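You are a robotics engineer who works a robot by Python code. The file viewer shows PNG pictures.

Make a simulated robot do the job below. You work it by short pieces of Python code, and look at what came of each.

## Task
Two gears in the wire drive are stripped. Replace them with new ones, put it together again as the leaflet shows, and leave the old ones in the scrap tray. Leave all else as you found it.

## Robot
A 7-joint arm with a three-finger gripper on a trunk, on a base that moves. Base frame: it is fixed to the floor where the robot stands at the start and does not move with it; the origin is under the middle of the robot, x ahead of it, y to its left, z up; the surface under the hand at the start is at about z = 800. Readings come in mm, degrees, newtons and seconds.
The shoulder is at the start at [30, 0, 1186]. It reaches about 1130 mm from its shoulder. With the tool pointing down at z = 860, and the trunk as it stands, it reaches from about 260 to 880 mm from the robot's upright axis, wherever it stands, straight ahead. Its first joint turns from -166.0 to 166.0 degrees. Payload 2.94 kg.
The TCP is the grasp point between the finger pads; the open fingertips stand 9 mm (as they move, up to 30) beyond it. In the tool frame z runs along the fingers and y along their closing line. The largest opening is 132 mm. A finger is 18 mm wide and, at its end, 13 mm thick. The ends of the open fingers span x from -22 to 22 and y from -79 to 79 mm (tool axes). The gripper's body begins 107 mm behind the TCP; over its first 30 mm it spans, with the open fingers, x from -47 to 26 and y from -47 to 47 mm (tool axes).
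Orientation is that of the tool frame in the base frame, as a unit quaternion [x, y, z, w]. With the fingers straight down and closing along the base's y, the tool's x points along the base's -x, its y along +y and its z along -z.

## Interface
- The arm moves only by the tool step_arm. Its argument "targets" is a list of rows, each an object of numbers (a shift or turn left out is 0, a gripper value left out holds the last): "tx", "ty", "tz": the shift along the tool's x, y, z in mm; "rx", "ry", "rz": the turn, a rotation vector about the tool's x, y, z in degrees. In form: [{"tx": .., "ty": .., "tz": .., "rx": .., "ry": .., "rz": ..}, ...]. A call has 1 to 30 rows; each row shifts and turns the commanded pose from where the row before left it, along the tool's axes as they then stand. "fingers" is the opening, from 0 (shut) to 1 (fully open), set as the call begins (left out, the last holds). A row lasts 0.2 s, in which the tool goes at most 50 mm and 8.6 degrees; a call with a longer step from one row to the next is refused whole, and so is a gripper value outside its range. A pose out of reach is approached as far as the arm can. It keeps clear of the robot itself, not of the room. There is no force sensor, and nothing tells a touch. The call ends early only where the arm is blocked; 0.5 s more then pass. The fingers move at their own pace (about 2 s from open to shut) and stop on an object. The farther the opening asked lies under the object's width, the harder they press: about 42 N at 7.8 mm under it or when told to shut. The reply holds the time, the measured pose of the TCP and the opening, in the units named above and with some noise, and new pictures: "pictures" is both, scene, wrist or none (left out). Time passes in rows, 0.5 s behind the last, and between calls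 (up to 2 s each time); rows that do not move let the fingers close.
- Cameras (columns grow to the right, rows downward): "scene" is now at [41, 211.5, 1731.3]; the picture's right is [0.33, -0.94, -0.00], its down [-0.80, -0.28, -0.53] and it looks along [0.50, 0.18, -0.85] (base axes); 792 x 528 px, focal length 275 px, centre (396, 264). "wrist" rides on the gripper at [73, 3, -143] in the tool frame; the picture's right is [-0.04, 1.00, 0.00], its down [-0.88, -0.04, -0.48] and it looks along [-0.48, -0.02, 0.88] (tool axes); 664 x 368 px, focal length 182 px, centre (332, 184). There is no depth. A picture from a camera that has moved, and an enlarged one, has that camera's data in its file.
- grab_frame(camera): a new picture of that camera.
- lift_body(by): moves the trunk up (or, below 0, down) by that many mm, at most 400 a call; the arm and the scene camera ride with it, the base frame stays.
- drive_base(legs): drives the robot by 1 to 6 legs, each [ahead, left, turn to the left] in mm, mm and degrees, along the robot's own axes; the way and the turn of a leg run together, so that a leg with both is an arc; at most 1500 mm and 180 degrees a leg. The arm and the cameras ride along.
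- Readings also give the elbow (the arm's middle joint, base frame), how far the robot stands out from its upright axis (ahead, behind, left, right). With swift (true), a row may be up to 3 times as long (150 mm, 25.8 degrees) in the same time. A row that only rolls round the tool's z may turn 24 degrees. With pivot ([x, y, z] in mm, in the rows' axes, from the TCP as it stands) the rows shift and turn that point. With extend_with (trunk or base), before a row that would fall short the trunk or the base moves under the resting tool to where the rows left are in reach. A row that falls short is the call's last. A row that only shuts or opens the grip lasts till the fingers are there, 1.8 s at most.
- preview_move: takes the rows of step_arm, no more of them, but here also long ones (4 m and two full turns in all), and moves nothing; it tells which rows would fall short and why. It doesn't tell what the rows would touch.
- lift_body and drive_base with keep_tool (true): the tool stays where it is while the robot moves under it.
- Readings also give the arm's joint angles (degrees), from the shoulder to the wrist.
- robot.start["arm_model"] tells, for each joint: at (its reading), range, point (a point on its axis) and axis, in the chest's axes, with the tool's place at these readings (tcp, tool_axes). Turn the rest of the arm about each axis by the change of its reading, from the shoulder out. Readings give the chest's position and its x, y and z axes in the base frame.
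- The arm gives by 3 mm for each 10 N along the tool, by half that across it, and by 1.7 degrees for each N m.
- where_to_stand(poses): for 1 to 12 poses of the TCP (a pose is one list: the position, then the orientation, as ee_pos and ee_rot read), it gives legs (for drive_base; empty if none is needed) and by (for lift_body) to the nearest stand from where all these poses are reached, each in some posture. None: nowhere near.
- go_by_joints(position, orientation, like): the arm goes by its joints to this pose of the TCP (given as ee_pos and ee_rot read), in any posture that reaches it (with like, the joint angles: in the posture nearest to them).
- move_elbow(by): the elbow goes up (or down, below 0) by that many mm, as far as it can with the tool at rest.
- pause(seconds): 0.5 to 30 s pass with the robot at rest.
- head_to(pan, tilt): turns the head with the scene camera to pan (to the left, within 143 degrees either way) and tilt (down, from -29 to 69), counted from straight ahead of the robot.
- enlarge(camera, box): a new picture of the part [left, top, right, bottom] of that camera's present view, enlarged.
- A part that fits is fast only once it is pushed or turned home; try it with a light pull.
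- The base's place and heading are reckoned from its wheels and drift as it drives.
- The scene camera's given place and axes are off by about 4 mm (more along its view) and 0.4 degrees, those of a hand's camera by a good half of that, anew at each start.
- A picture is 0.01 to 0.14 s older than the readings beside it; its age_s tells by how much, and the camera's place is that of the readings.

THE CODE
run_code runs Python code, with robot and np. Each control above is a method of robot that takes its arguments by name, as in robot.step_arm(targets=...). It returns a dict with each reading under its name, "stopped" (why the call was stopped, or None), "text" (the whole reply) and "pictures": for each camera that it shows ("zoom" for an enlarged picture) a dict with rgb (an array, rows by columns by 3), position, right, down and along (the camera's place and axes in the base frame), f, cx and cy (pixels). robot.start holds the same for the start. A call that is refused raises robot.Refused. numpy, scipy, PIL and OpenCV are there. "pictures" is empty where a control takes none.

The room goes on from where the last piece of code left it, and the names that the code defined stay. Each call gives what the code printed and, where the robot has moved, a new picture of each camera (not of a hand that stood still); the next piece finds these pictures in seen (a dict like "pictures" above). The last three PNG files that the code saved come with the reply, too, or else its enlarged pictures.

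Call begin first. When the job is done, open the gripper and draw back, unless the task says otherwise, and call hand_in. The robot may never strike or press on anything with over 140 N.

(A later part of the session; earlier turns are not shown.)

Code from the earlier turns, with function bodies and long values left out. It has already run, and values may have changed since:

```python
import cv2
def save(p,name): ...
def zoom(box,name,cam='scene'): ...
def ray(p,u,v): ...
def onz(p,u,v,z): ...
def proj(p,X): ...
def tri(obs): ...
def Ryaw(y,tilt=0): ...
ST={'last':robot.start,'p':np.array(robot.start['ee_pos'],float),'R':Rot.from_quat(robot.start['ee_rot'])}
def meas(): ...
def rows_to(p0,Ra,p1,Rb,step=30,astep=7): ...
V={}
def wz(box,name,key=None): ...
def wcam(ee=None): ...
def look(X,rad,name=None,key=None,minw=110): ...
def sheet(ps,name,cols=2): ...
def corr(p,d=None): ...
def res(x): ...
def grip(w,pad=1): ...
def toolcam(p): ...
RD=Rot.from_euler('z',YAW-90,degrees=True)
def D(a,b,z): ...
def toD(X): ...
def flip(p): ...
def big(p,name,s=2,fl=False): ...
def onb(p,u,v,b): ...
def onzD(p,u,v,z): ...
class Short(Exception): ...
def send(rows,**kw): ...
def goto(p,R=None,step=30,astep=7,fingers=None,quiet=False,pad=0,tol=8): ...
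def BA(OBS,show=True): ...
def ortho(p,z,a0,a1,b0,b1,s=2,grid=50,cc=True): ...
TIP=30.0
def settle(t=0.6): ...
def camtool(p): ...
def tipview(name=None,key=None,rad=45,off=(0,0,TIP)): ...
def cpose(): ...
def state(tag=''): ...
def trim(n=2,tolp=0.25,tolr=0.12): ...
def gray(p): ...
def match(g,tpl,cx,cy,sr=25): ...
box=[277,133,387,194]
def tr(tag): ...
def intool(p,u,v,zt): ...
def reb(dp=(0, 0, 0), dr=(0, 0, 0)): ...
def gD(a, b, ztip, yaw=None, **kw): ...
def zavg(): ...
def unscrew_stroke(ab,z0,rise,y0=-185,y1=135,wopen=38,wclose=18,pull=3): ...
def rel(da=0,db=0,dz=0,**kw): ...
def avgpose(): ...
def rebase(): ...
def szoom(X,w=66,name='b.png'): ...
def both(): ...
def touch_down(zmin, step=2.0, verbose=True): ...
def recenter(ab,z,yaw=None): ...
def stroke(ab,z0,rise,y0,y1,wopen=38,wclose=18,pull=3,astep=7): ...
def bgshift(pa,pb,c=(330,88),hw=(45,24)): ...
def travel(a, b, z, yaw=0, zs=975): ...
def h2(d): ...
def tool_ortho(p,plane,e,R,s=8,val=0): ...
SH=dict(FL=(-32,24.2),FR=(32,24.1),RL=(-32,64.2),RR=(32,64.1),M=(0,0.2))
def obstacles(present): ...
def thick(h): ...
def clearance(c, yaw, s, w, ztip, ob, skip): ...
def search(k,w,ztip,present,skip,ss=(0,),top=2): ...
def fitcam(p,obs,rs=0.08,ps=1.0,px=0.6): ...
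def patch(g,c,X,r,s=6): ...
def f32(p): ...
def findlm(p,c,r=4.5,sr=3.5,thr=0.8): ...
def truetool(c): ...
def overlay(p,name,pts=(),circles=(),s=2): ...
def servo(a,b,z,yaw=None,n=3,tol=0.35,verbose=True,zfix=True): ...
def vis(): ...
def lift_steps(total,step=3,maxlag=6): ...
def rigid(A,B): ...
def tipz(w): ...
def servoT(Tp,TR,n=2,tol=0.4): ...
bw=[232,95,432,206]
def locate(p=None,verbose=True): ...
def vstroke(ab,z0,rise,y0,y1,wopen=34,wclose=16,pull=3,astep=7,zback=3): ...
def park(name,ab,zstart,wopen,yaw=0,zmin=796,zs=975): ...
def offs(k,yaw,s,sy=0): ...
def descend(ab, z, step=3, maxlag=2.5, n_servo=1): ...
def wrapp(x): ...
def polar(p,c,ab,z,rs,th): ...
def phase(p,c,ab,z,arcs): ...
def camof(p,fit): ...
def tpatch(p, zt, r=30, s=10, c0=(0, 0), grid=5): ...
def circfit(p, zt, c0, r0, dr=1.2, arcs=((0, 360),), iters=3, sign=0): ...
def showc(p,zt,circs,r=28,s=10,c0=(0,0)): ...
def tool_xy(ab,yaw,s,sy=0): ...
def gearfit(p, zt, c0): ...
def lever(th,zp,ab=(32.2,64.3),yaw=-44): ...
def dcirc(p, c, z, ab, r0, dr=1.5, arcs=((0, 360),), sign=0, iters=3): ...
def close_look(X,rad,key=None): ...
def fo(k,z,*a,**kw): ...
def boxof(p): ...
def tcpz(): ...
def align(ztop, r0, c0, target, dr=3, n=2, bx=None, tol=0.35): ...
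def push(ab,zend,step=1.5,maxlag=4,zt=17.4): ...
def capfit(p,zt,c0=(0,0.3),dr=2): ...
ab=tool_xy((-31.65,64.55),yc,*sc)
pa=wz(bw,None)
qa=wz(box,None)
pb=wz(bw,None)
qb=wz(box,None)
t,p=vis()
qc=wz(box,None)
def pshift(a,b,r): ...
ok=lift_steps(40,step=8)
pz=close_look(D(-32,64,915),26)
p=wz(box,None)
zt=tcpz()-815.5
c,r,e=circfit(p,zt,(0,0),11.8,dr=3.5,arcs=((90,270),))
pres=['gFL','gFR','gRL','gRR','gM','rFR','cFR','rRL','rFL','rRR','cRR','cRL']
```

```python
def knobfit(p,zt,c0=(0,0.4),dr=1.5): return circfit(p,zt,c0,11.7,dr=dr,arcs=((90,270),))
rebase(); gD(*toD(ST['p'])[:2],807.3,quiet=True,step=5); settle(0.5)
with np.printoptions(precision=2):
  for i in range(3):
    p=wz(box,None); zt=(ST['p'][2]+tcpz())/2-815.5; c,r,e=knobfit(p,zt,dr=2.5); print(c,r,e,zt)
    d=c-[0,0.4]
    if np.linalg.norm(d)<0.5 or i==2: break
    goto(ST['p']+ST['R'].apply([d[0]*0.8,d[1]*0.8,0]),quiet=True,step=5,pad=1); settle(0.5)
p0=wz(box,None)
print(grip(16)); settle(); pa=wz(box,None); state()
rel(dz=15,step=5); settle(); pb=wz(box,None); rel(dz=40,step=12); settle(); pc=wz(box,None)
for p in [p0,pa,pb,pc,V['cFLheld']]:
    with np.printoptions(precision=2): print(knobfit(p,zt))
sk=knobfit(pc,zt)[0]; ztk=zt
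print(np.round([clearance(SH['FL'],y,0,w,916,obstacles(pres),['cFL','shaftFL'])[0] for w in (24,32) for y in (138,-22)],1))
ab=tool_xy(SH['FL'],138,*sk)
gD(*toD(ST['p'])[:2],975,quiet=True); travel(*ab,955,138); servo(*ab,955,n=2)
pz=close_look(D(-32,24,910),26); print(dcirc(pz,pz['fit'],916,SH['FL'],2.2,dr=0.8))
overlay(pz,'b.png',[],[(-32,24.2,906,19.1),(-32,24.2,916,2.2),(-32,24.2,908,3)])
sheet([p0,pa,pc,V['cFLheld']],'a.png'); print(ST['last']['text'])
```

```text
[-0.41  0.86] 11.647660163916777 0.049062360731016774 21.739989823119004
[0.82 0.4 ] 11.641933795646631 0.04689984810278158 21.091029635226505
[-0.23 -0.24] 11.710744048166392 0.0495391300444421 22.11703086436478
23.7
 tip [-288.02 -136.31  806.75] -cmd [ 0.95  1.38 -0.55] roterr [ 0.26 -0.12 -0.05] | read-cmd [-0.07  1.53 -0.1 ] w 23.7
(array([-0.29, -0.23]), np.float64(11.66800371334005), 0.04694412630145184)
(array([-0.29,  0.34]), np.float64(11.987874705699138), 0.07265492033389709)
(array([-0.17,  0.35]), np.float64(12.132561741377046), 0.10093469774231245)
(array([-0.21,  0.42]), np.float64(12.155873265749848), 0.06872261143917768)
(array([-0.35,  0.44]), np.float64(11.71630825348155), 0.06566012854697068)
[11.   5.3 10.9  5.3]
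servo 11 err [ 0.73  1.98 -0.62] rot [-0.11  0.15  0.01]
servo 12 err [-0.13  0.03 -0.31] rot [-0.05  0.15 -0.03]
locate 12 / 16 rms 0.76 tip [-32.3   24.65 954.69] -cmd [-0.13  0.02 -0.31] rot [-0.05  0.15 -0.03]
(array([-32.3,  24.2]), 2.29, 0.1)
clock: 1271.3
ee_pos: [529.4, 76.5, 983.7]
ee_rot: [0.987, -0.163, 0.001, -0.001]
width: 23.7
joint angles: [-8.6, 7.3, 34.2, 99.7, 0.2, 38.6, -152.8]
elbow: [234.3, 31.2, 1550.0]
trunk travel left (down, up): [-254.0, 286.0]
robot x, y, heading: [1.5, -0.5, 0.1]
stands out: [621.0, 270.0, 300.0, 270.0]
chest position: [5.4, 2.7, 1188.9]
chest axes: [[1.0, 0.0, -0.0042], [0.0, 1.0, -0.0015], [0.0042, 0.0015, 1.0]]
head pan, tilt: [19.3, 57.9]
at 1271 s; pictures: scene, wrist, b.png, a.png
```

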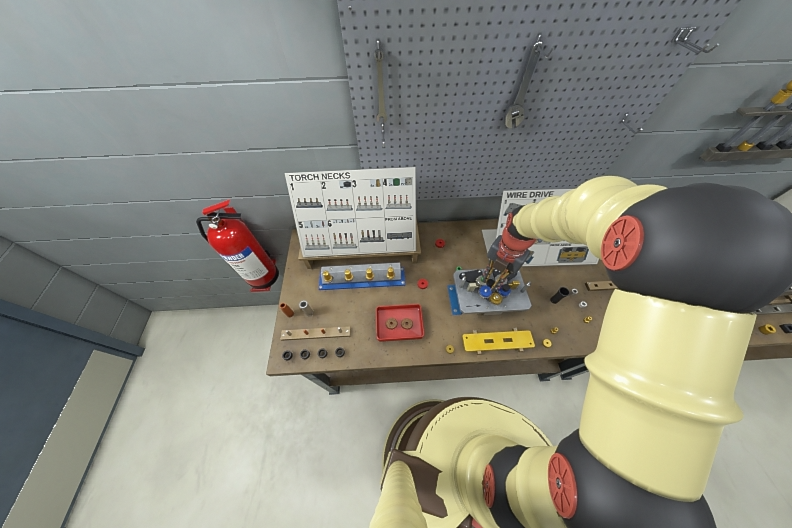

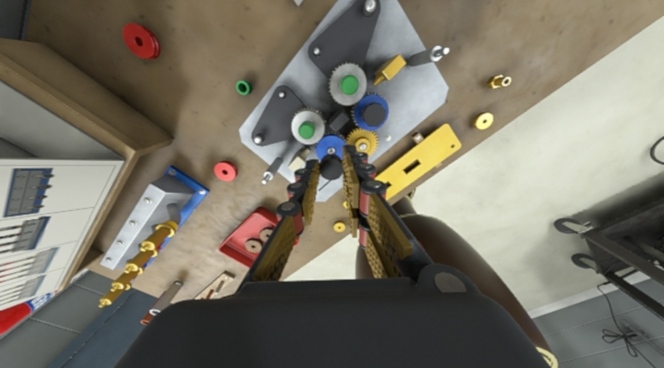

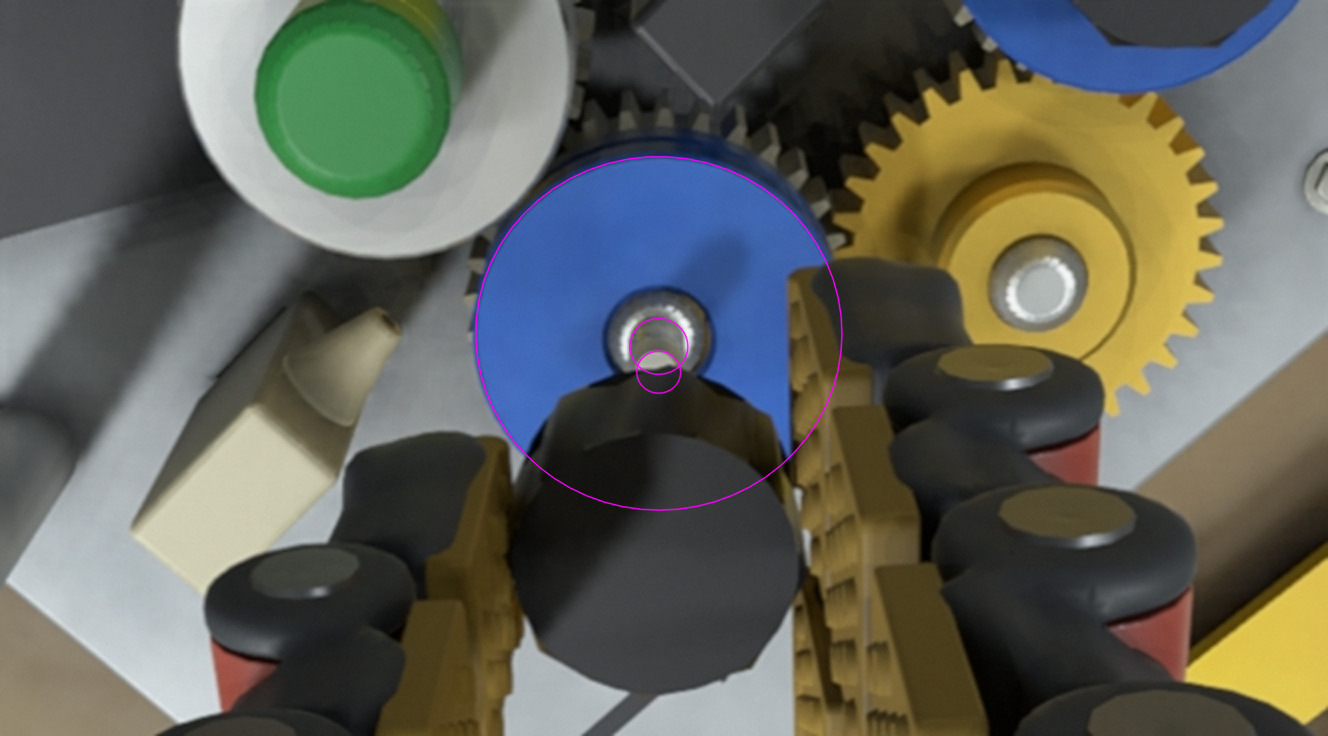

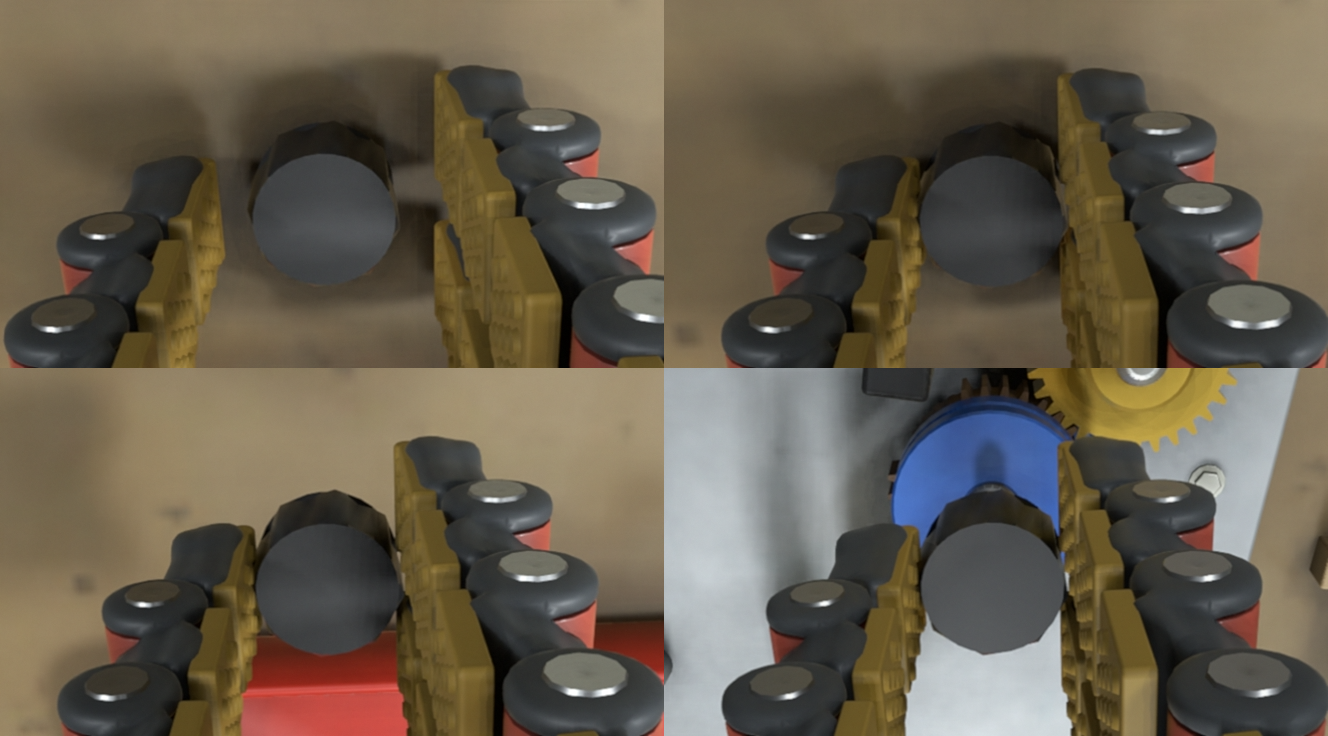

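```python
sk=(-0.3,0.4); ab=tool_xy(SH['FL'],138,*sk)
gD(*ab,927,quiet=True,step=6); servo(*ab,927,n=3)
ims=[wz(box,None)]
ok=descend(ab,915.5,step=1.5,maxlag=2.0); ims.append(wz(box,None)); locate()
sheet(ims,'a.png')
```

```text
servo 11 err [-0.55  0.08 -0.19] rot [-0.01  0.09  0.  ]
servo 11 err [0.72 0.87 0.25] rot [-0.01  0.14 -0.02]
servo 11 err [-0.1  -0.07 -0.63] rot [-0.05  0.12  0.02]
  down 925.5 err [ 0.3 -0.9 -0.3] 9
  down 924.0 err [-0.1  0.5 -0.3] 12
  down 922.5 err [ 0.2 -0.2  0.3] 10
  down 921.0 err [ 0.1 -0.1  1.6] 11
  down 919.5 err [-0.3  0.   0. ] 13
  down 918.0 err [-0.2 -0.   1.4] 12
  down 916.5 err [-0.7 -0.2  0.7] 11
  down 915.5 err [-0.8 -0.1  1.6] 10
locate 10 / 16 rms 0.69 tip [-32.86  24.56 917.13] -cmd [-0.76 -0.13  1.63] rot [0.04 0.11 0.07]
at 1279 s; pictures: scene, wrist, a.png
```

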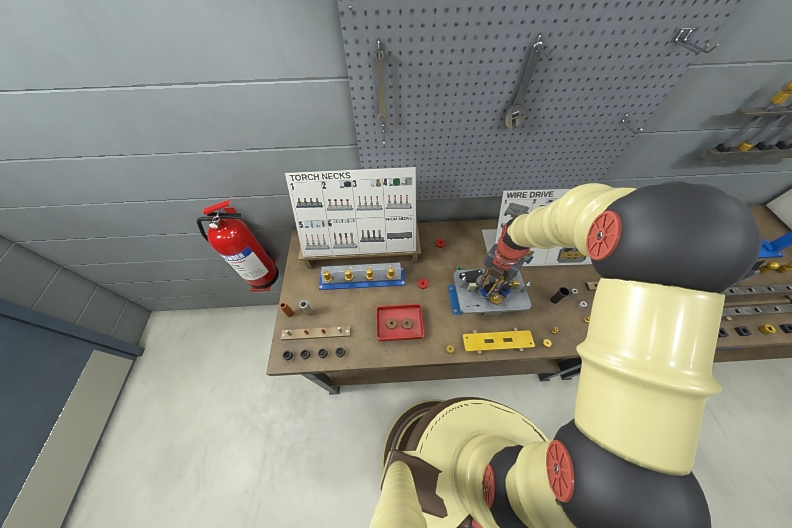

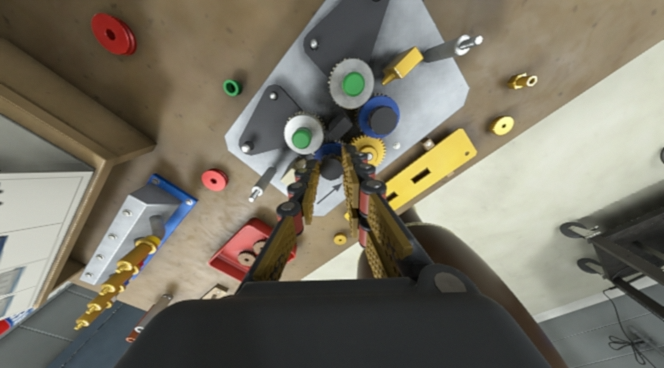

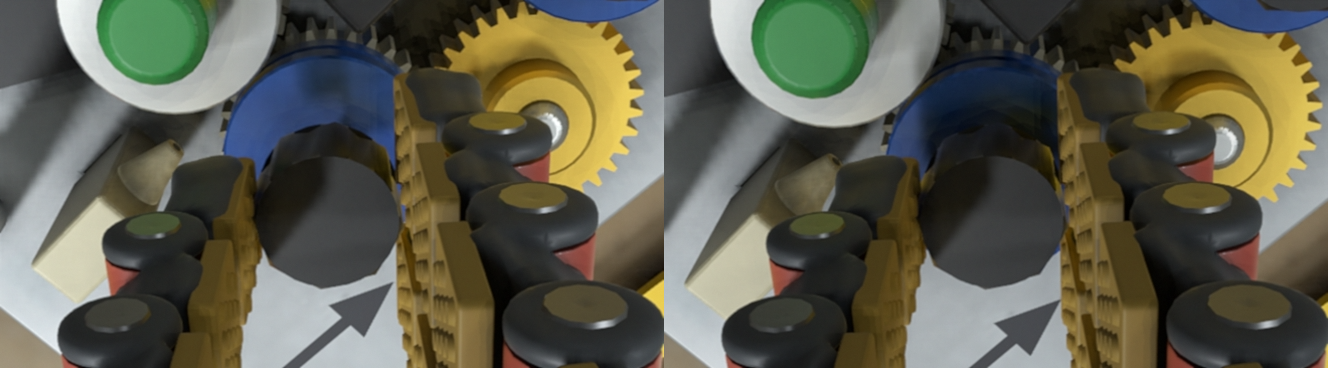

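```python
def turn(c,s,y1,seg=40,pitch=1.0,maxroll=0.9,astep=7,keep=None):
    # clockwise turn about the part's axis c, going down with the thread; stops when the wrist lags (part is tight)
    y=ST['yaw']; z=ST['p'][2]-TIP; log=[]
    while y>y1+1e-6:
        yn=max(y1,y-seg); z-=pitch*(y-yn)/360; y=yn; ab=tool_xy(c,y,*s)
        gD(*ab,z,y,astep=astep,quiet=True); settle(0.5)
        p,e,R=locate(verbose=False); tip=toD(e+R.apply([0,0,TIP])); rv=RD.inv().apply(np.degrees((R*ST['R'].inv()).as_rotvec()))
        mr=np.degrees((meas()[1]*ST['R'].inv()).as_rotvec())[2]
        with np.printoptions(precision=2): print('  yaw %d z %.1f'%(y,tip[2]),'err',tip-[*ab,z],'rot',rv,'read %.2f'%mr,len(p['lm']),'w',ST['last']['width'])
        if keep is not None: keep.append(wz(box,None))
        if rv[2]>maxroll: print('TIGHT'); return True
        err=tip-[*ab,z]
        if np.linalg.norm(err[:2])>3 or abs(err[2])>5: print('OFF'); return True
    return False
ims=[]; t=turn(SH['FL'],sk,-22,keep=ims); sheet(ims,'a.png')
```

```text
yaw 98 z 917.0 err [-0.7   0.25  1.59] rot [ 0.1   0.39 -0.02] read 0.03 10 w 23.7
  yaw 58 z 916.3 err [-0.66  0.62  1.05] rot [0.13 0.24 0.3 ] read 0.41 18 w 23.7
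  yaw 18 z 915.9 err [-0.2   1.    0.69] rot [0.02 0.22 0.07] read 0.07 14 w 23.7
  yaw -22 z 916.4 err [0.36 0.99 1.34] rot [0.08 0.09 0.38] read 0.34 13 w 23.7
at 1287 s; pictures: scene, wrist, a.png
```

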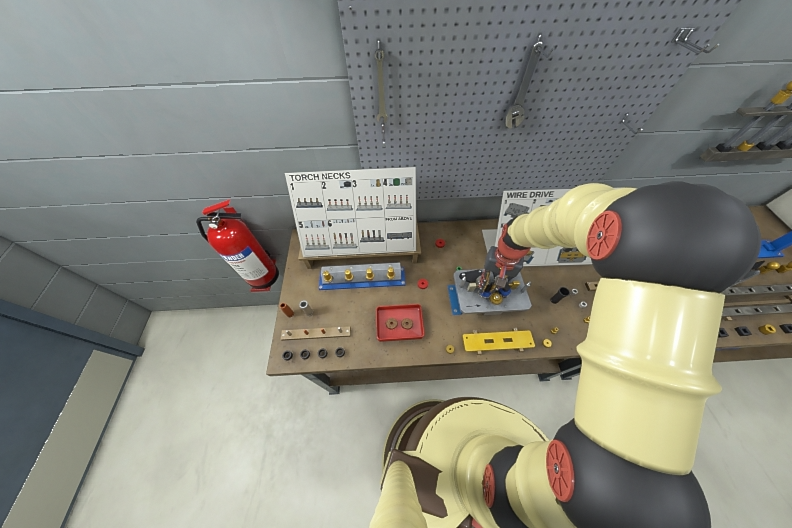

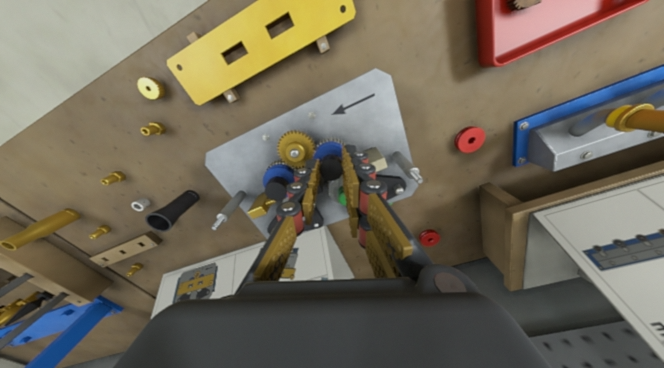

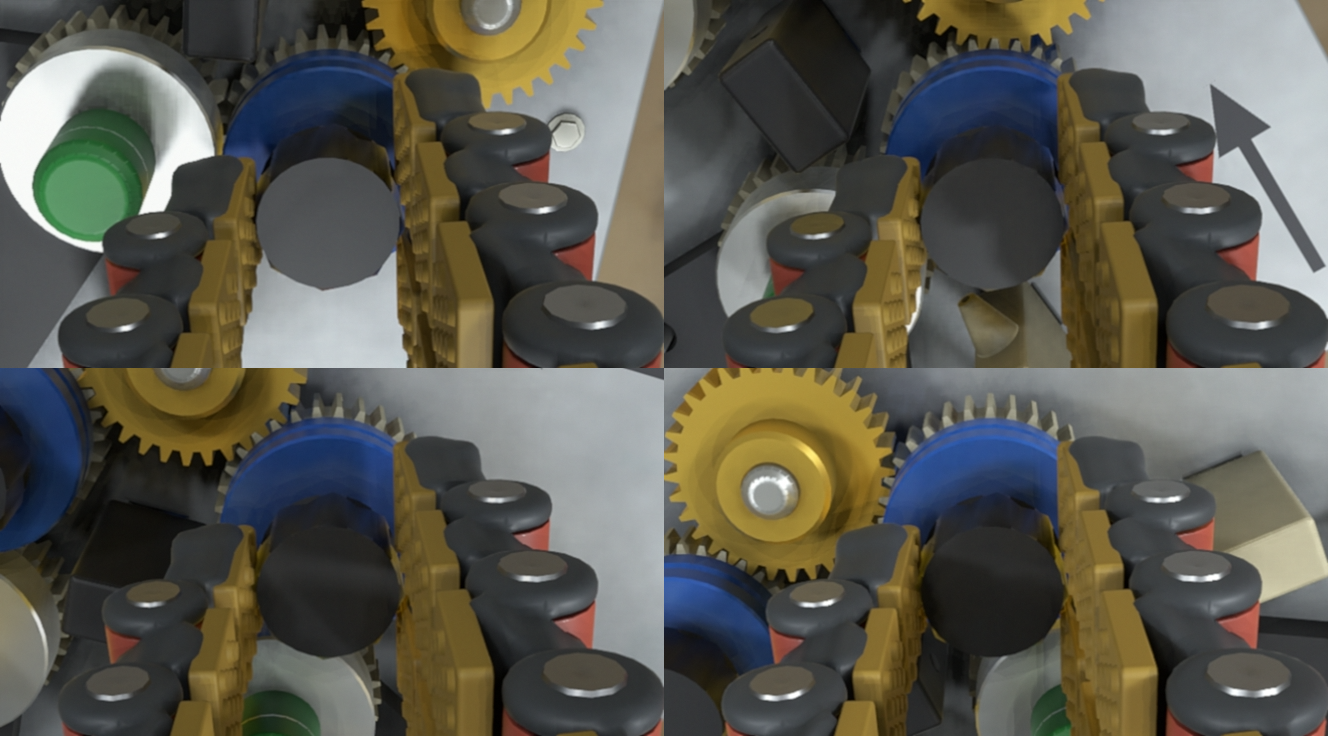

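```python
t0,_=vis(); print(t0, ST['p'][2]-TIP)
rel(dz=4.5); settle(0.5); t1,_=vis(); print(t1, ST['p'][2]-TIP); pa=wz(box,None)
rel(dz=-3.3); settle(0.5); print(vis()[0])
sheet([ims[-1],pa],'a.png')
```

```text
[-31.4  24.8 916.4] 915.0555555555554
[-31.4  24.7 916.4] 919.5555555555554
[-31.4  24.8 916.3]
at 1289 s; pictures: scene, wrist, a.png
```

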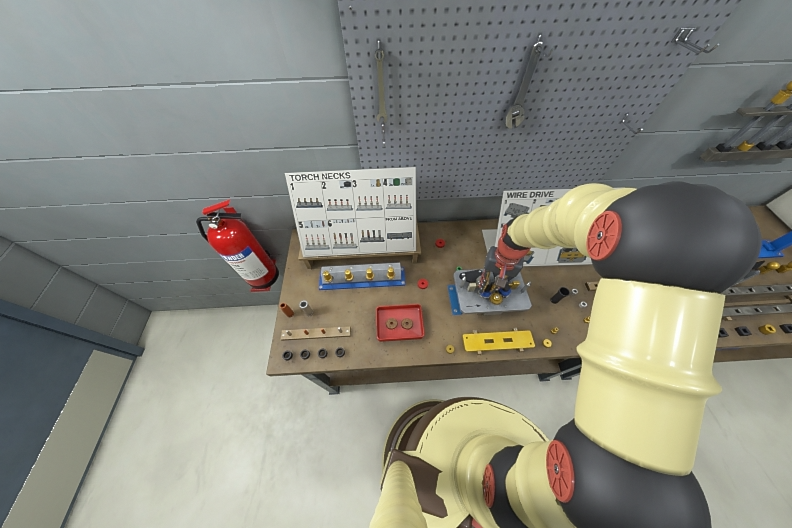

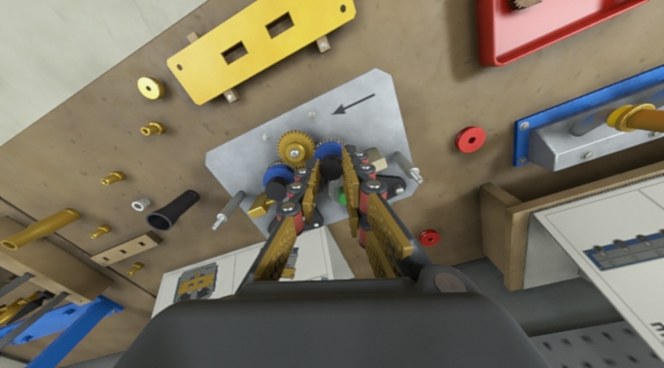

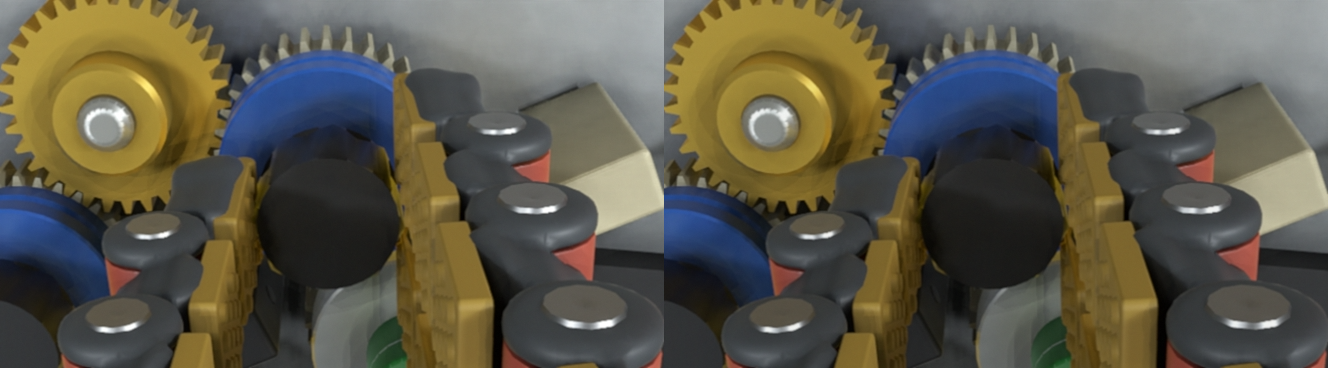

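```python
def regrip(c,s,y0,z0,zclear,wopen,wclose):
    grip(wopen); rebase()
    gD(*tool_xy(c,ST['yaw'],*s),zclear,quiet=True,step=6)
    ab=tool_xy(c,y0,*s); gD(*ab,zclear,y0,quiet=True,astep=8.5); settle(0.5)
    servo(*ab,zclear,n=1,verbose=False); gD(*ab,z0,quiet=True,step=5); settle(0.5); servo(*ab,z0,n=2,tol=0.45,verbose=False)
    w=grip(wclose); settle(0.5); t,p=vis(); print('regrip w',w,'err',t-[*ab,z0])
    return wz(box,None)
tot=160; ims=[]
for k in range(3):
    ims.append(regrip(SH['FL'],(-0.5,0.4),138,916.0,927,32,16))
    t=turn(SH['FL'],(-0.5,0.4),-22,seg=54); ims.append(wz(box,None)); tot+=138-ST['yaw']; print('total',tot)
    if t: break
sheet(ims,'a.png')
```

```text
regrip w 23.3 err [-0.8  0.4 -0.1]
  yaw 84 z 915.5 err [-0.34  0.86 -0.31] rot [ 0.27  0.16 -0.09] read 0.00 9 w 23.3
  yaw 30 z 914.8 err [ 0.15  0.81 -0.91] rot [0.26 0.15 0.03] read 0.08 16 w 23.3
  yaw -22 z 915.0 err [ 0.65  0.6  -0.52] rot [ 0.29 -0.16  0.06] read -0.00 13 w 23.3
total 320.0
regrip w 24.0 err [ 0.4  0.8 -0.8]
  yaw 84 z 914.8 err [ 0.68  0.23 -1.01] rot [-0.03  0.49  0.16] read 0.26 9 w 24.0
  yaw 30 z 914.1 err [ 0.13 -0.37 -1.59] rot [-0.23  0.1  -0.18] read -0.07 15 w 24.0
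  yaw -22 z 914.4 err [-0.31 -0.22 -1.17] rot [-0.34  0.31  0.15] read 0.11 15 w 24.0
total 480.0
regrip w 23.8 err [-0.8  0.2  0. ]
  yaw 84 z 915.7 err [-0.46  0.88 -0.15] rot [0.1  0.4  0.38] read 0.35 10 w 23.8
  yaw 30 z 914.9 err [-0.07  0.92 -0.77] rot [0.4  0.25 0.13] read 0.08 14 w 23.8
  yaw -22 z 915.3 err [ 0.68  0.78 -0.21] rot [ 0.48 -0.14  0.5 ] read 0.45 12 w 23.8
total 640.0
at 1348 s; pictures: scene, wrist, a.png
```

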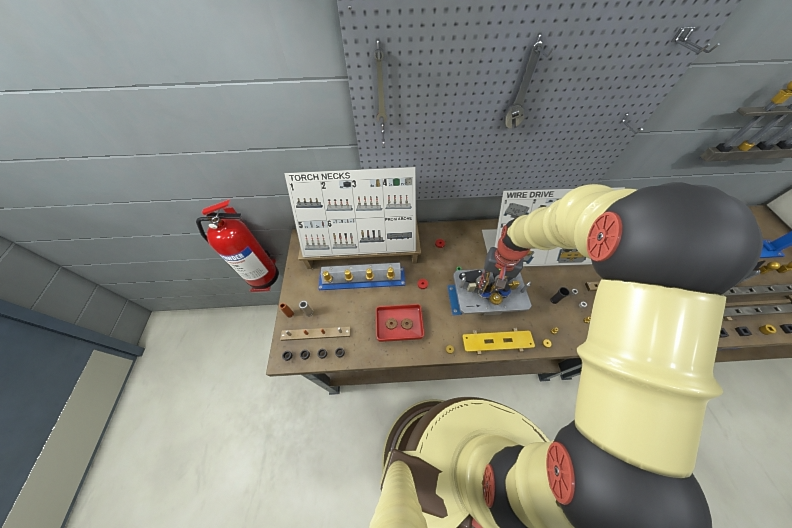

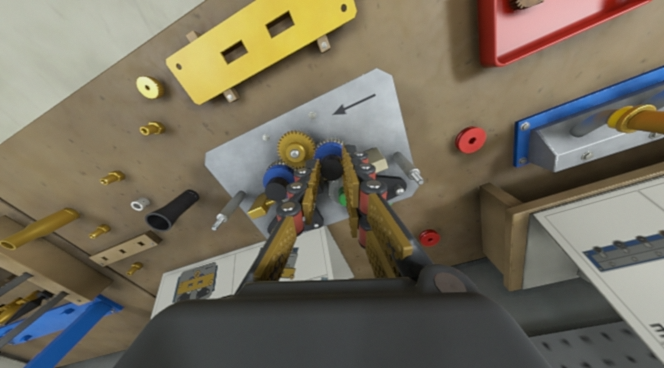

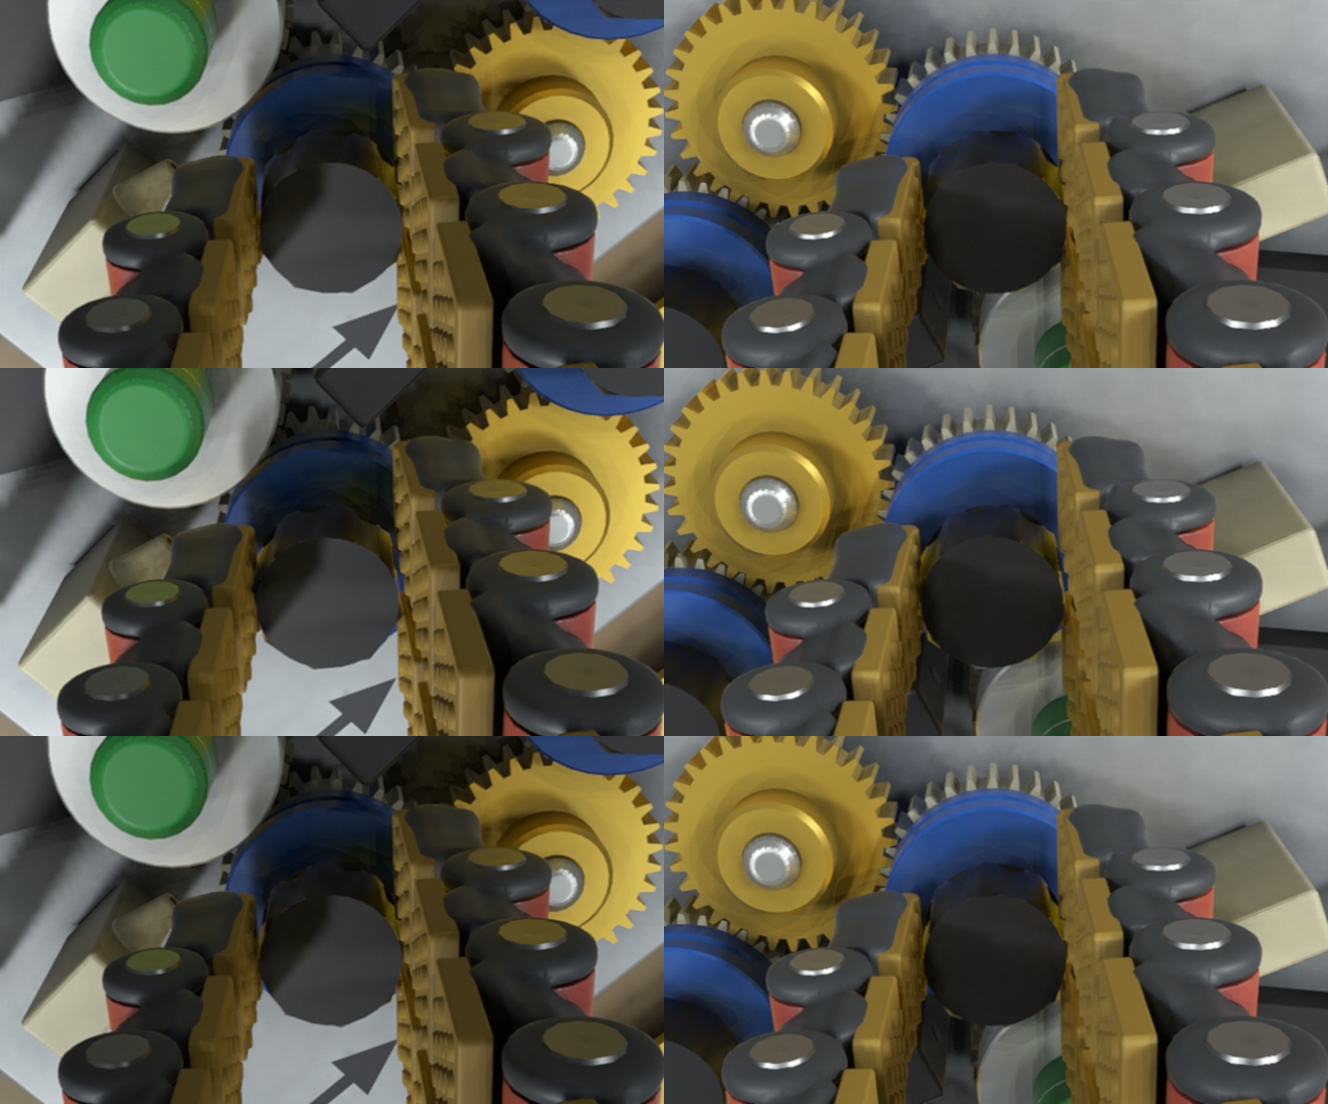

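```python
ims=[]
for k in range(3):
    ims.append(regrip(SH['FL'],(-0.5,0.4),138,916.0,927,32,16))
    t=turn(SH['FL'],(-0.5,0.4),-22,seg=32 if k==0 else 16,maxroll=0.8); ims.append(wz(box,None)); tot+=138-ST['yaw']; print('total',tot)
    if t: break
sheet(ims,'a.png')
```

```text
regrip w 23.6 err [-0.1  0.6 -0.4]
  yaw 106 z 915.5 err [ 0.08  0.35 -0.43] rot [ 0.05  0.12 -0.1 ] read 0.03 9 w 23.6
  yaw 74 z 915.0 err [-0.02  0.3  -0.83] rot [ 0.03  0.07 -0.35] read -0.34 13 w 23.6
  yaw 42 z 914.7 err [-0.18  0.31 -0.99] rot [ 0.25  0.16 -0.34] read -0.22 18 w 23.6
  yaw 10 z 914.3 err [-0.01  0.43 -1.31] rot [ 0.42 -0.15 -0.07] read 0.09 13 w 23.6
  yaw -22 z 915.0 err [ 0.18  0.45 -0.52] rot [ 0.37 -0.06 -0.02] read -0.00 11 w 23.6
total 800.0
regrip w 23.7 err [-0.2  0.6  0.5]
  yaw 122 z 916.3 err [-0.21  0.7   0.34] rot [-0.22  0.03  0.33] read 0.30 15 w 23.7
  yaw 106 z 916.5 err [-0.04  0.7   0.54] rot [-0.27  0.14  0.27] read 0.18 10 w 23.7
  yaw 90 z 916.2 err [0.17 0.55 0.35] rot [-0.16  0.32  0.28] read 0.26 12 w 23.7
  yaw 74 z 915.9 err [0.12 0.58 0.09] rot [-0.05  0.37 -0.06] read 0.14 15 w 23.7
  yaw 58 z 915.7 err [ 0.15  0.56 -0.03] rot [-0.    0.47  0.01] read 0.09 17 w 23.7
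  yaw 42 z 915.5 err [ 0.17  0.52 -0.26] rot [0.07 0.21 0.04] read 0.04 17 w 23.7
  yaw 26 z 915.1 err [ 0.28  0.47 -0.62] rot [-0.04  0.28  0.1 ] read 0.14 13 w 23.7
  yaw 10 z 914.9 err [ 0.31  0.39 -0.72] rot [ 0.04  0.46 -0.01] read -0.02 14 w 23.7
  yaw -6 z 915.0 err [ 0.44  0.38 -0.63] rot [-0.25  0.52  0.07] read 0.21 13 w 23.7
  yaw -22 z 915.7 err [0.33 0.19 0.19] rot [-0.19  0.35  0.18] read 0.23 14 w 23.7
total 960.0
regrip w 23.6 err [-0.2  0.6 -0.9]
  yaw 122 z 915.0 err [-0.09  0.52 -0.97] rot [ 0.32  0.17 -0.01] read -0.06 15 w 23.6
  yaw 106 z 915.0 err [-0.03  0.47 -0.9 ] rot [ 0.36 -0.08 -0.1 ] read 0.03 9 w 23.6
  yaw 90 z 915.0 err [-0.02  0.52 -0.91] rot [0.29 0.21 0.  ] read 0.11 11 w 23.6
  yaw 74 z 914.6 err [-0.1   0.51 -1.22] rot [ 0.19 -0.1   0.01] read 0.14 13 w 23.6
  yaw 58 z 914.7 err [-0.2   0.48 -1.11] rot [ 0.28 -0.12  0.13] read 0.25 18 w 23.6
  yaw 42 z 914.2 err [-0.1   0.52 -1.52] rot [ 0.37 -0.02 -0.16] read -0.06 17 w 23.6
  yaw 26 z 913.8 err [ 0.07  0.58 -1.87] rot [ 0.2  -0.03  0.3 ] read 0.39 13 w 23.6
  yaw 10 z 913.8 err [ 0.35  1.02 -1.84] rot [ 0.37 -0.05  0.62] read 0.68 13 w 23.6
  yaw -6 z 914.0 err [ 0.2   0.3  -1.56] rot [ 0.62 -0.07  0.6 ] read 0.57 12 w 23.6
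  yaw -22 z 915.1 err [ 0.73  1.05 -0.45] rot [ 0.38 -0.22  0.59] read 0.57 13 w 23.6
total 1120.0
at 1421 s; pictures: scene, wrist, a.png
```

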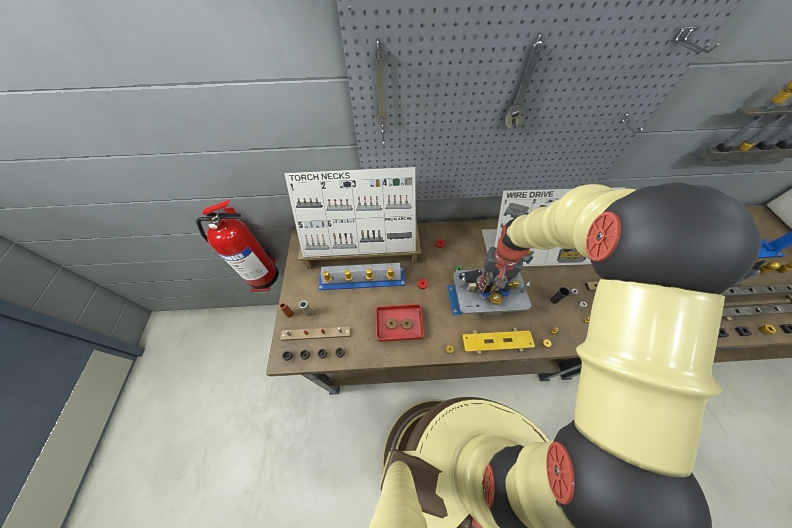

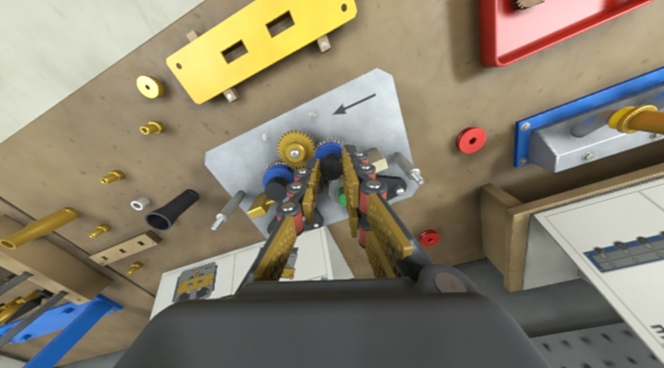

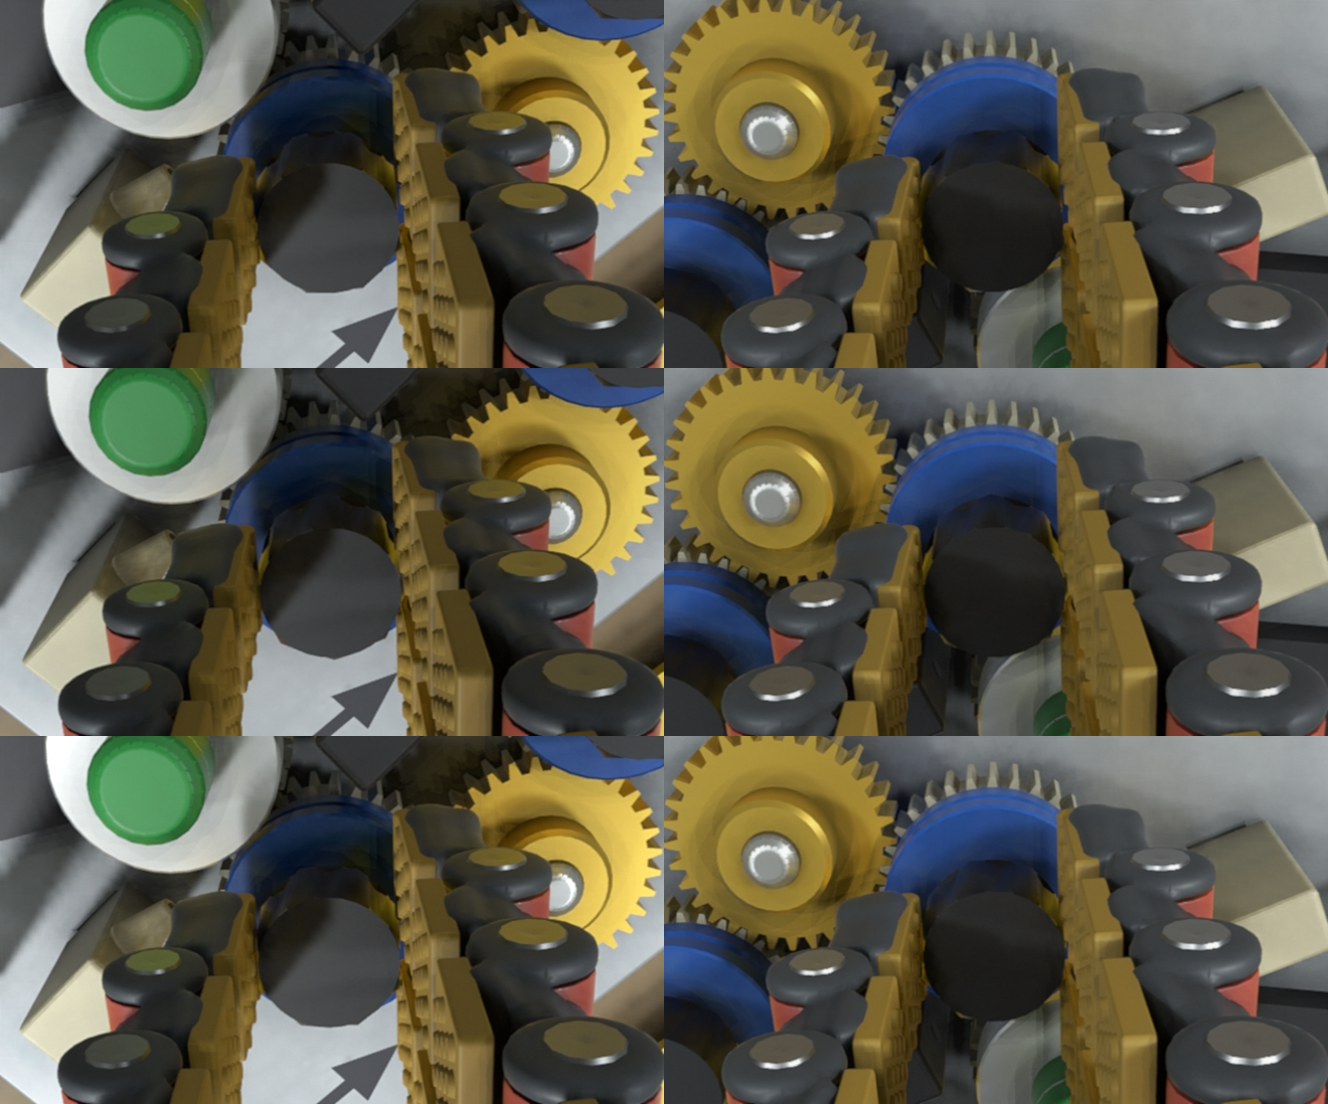

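```python
ims=[regrip(SH['FL'],(-0.5,0.4),130,916.0,927,32,14)]
t=turn(SH['FL'],(-0.5,0.4),100,seg=6,maxroll=1.5,keep=ims,pitch=0)
def crop(p,r=(250,180,410,310),s=2.7): return cv2.resize(np.asarray(p['rgb']).astype('uint8')[r[1]:r[3],r[0]:r[2]],None,fx=s,fy=s,interpolation=cv2.INTER_CUBIC)
sheet([crop(p) for p in ims],'a.png',3)
```

```text
regrip w 24.0 err [0.1 0.6 0.7]
  yaw 124 z 916.8 err [-0.85  0.21  0.76] rot [0.14 0.21 0.56] read 0.44 15 w 23.5
  yaw 118 z 916.9 err [-0.84  0.44  0.88] rot [0.22 0.36 0.38] read 0.42 12 w 23.5
  yaw 112 z 916.7 err [-0.62  0.54  0.75] rot [0.49 0.26 0.62] read 0.54 12 w 23.5
  yaw 106 z 916.7 err [-0.34  0.56  0.71] rot [0.46 0.31 0.34] read 0.28 10 w 23.5
  yaw 100 z 916.6 err [0.03 0.3  0.62] rot [0.49 0.24 0.46] read 0.39 10 w 23.5
at 1438 s; pictures: scene, wrist, a.png
```

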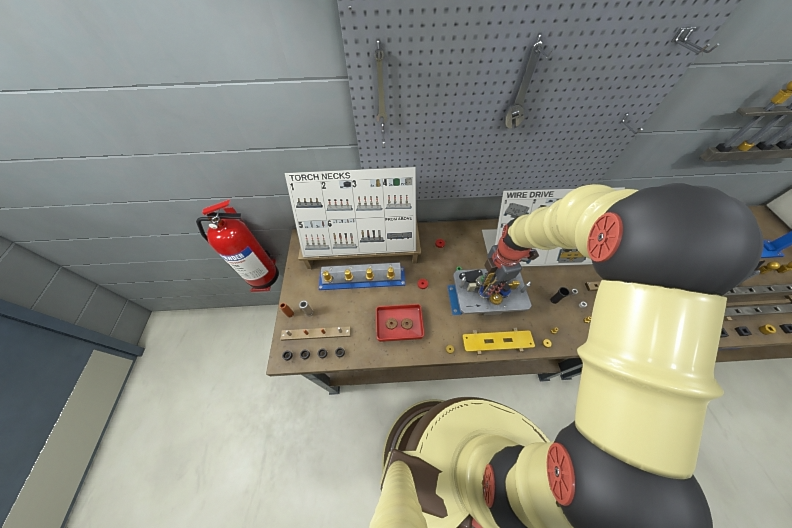

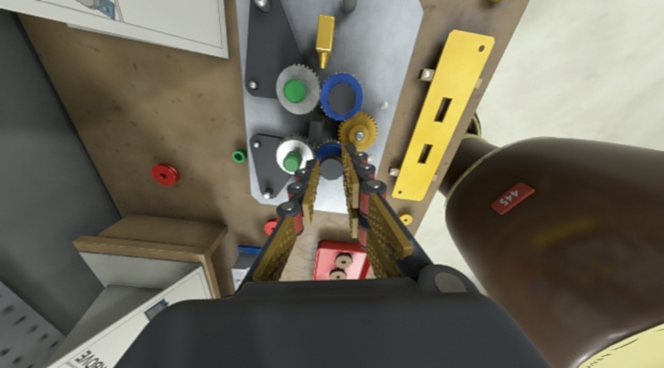

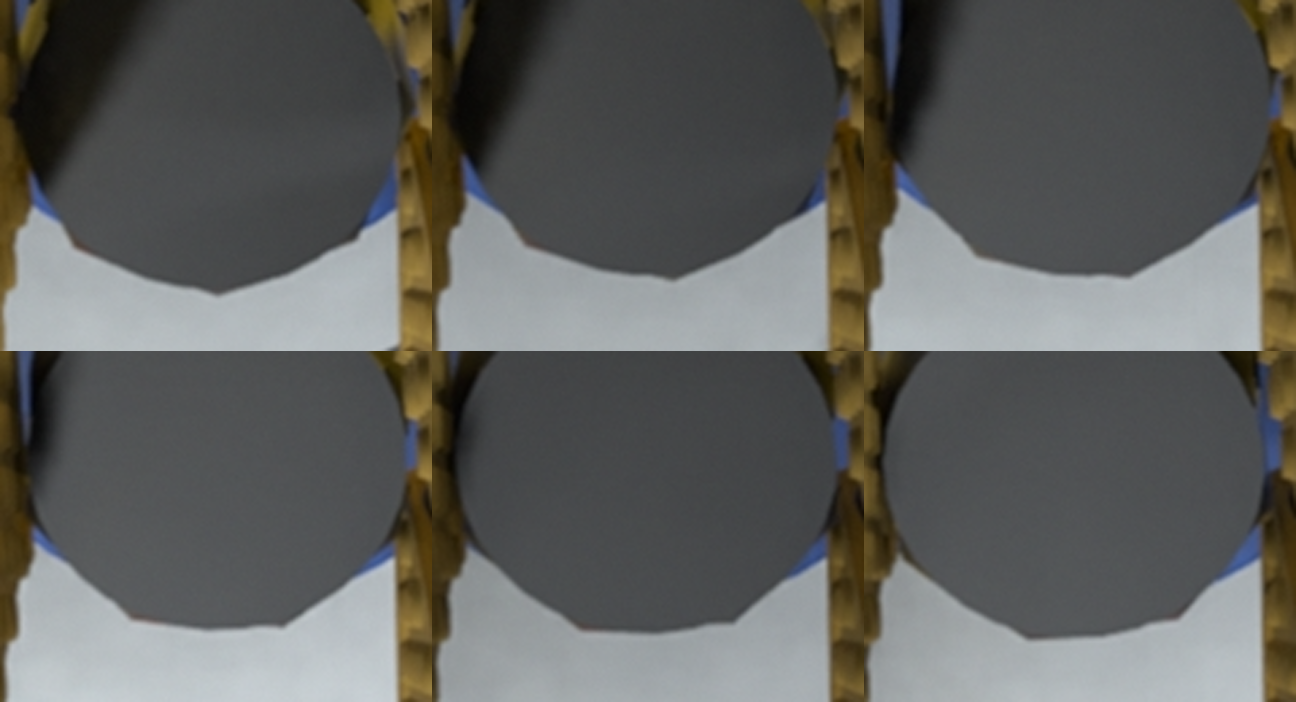

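```python
grip(32); rebase(); gD(*SH['FL'],935,quiet=True,step=6); gD(*SH['FL'],975,quiet=True); grip(100)
for k in ['o0','o1','o2','o3','o4','o5','o6']:
    e,R=V[k]['ee']; print(k,toD(e),(RD.inv()*R).as_euler('zyx',degrees=True),boxof(V[k]))
sheet([V[k] for k in ['o0','o1','o2','o3','o4','o5','o6']],'a.png')
```

```text
o0 [  -0.2   40.1 1019.1] [ 90.2   0.1 179.8] [257, 106, 407, 189]
o1 [  0.8 109.5 981.4] [ 90.1   0.2 179.8] [246, 47, 415, 141]
o2 [ 30.6  44.6 976.3] [ -0.1  -0.1 179.9] [262, 135, 403, 213]
o3 [ -0.3  69.8 974.4] [-59.7  -0.3 179.7] [270, 127, 415, 207]
o4 [-30.3  45.5 977.4] [179.7   0.1 179.7] [262, 134, 403, 212]
o5 [ -0.3  75.9 977.5] [-95.1  -0.3 179.7] [261, 135, 402, 213]
o6 [  0.3 -19.7 977.1] [ 90.3   0.2 179.6] [268, 159, 400, 232]
at 1443 s; pictures: scene, wrist, a.png
```

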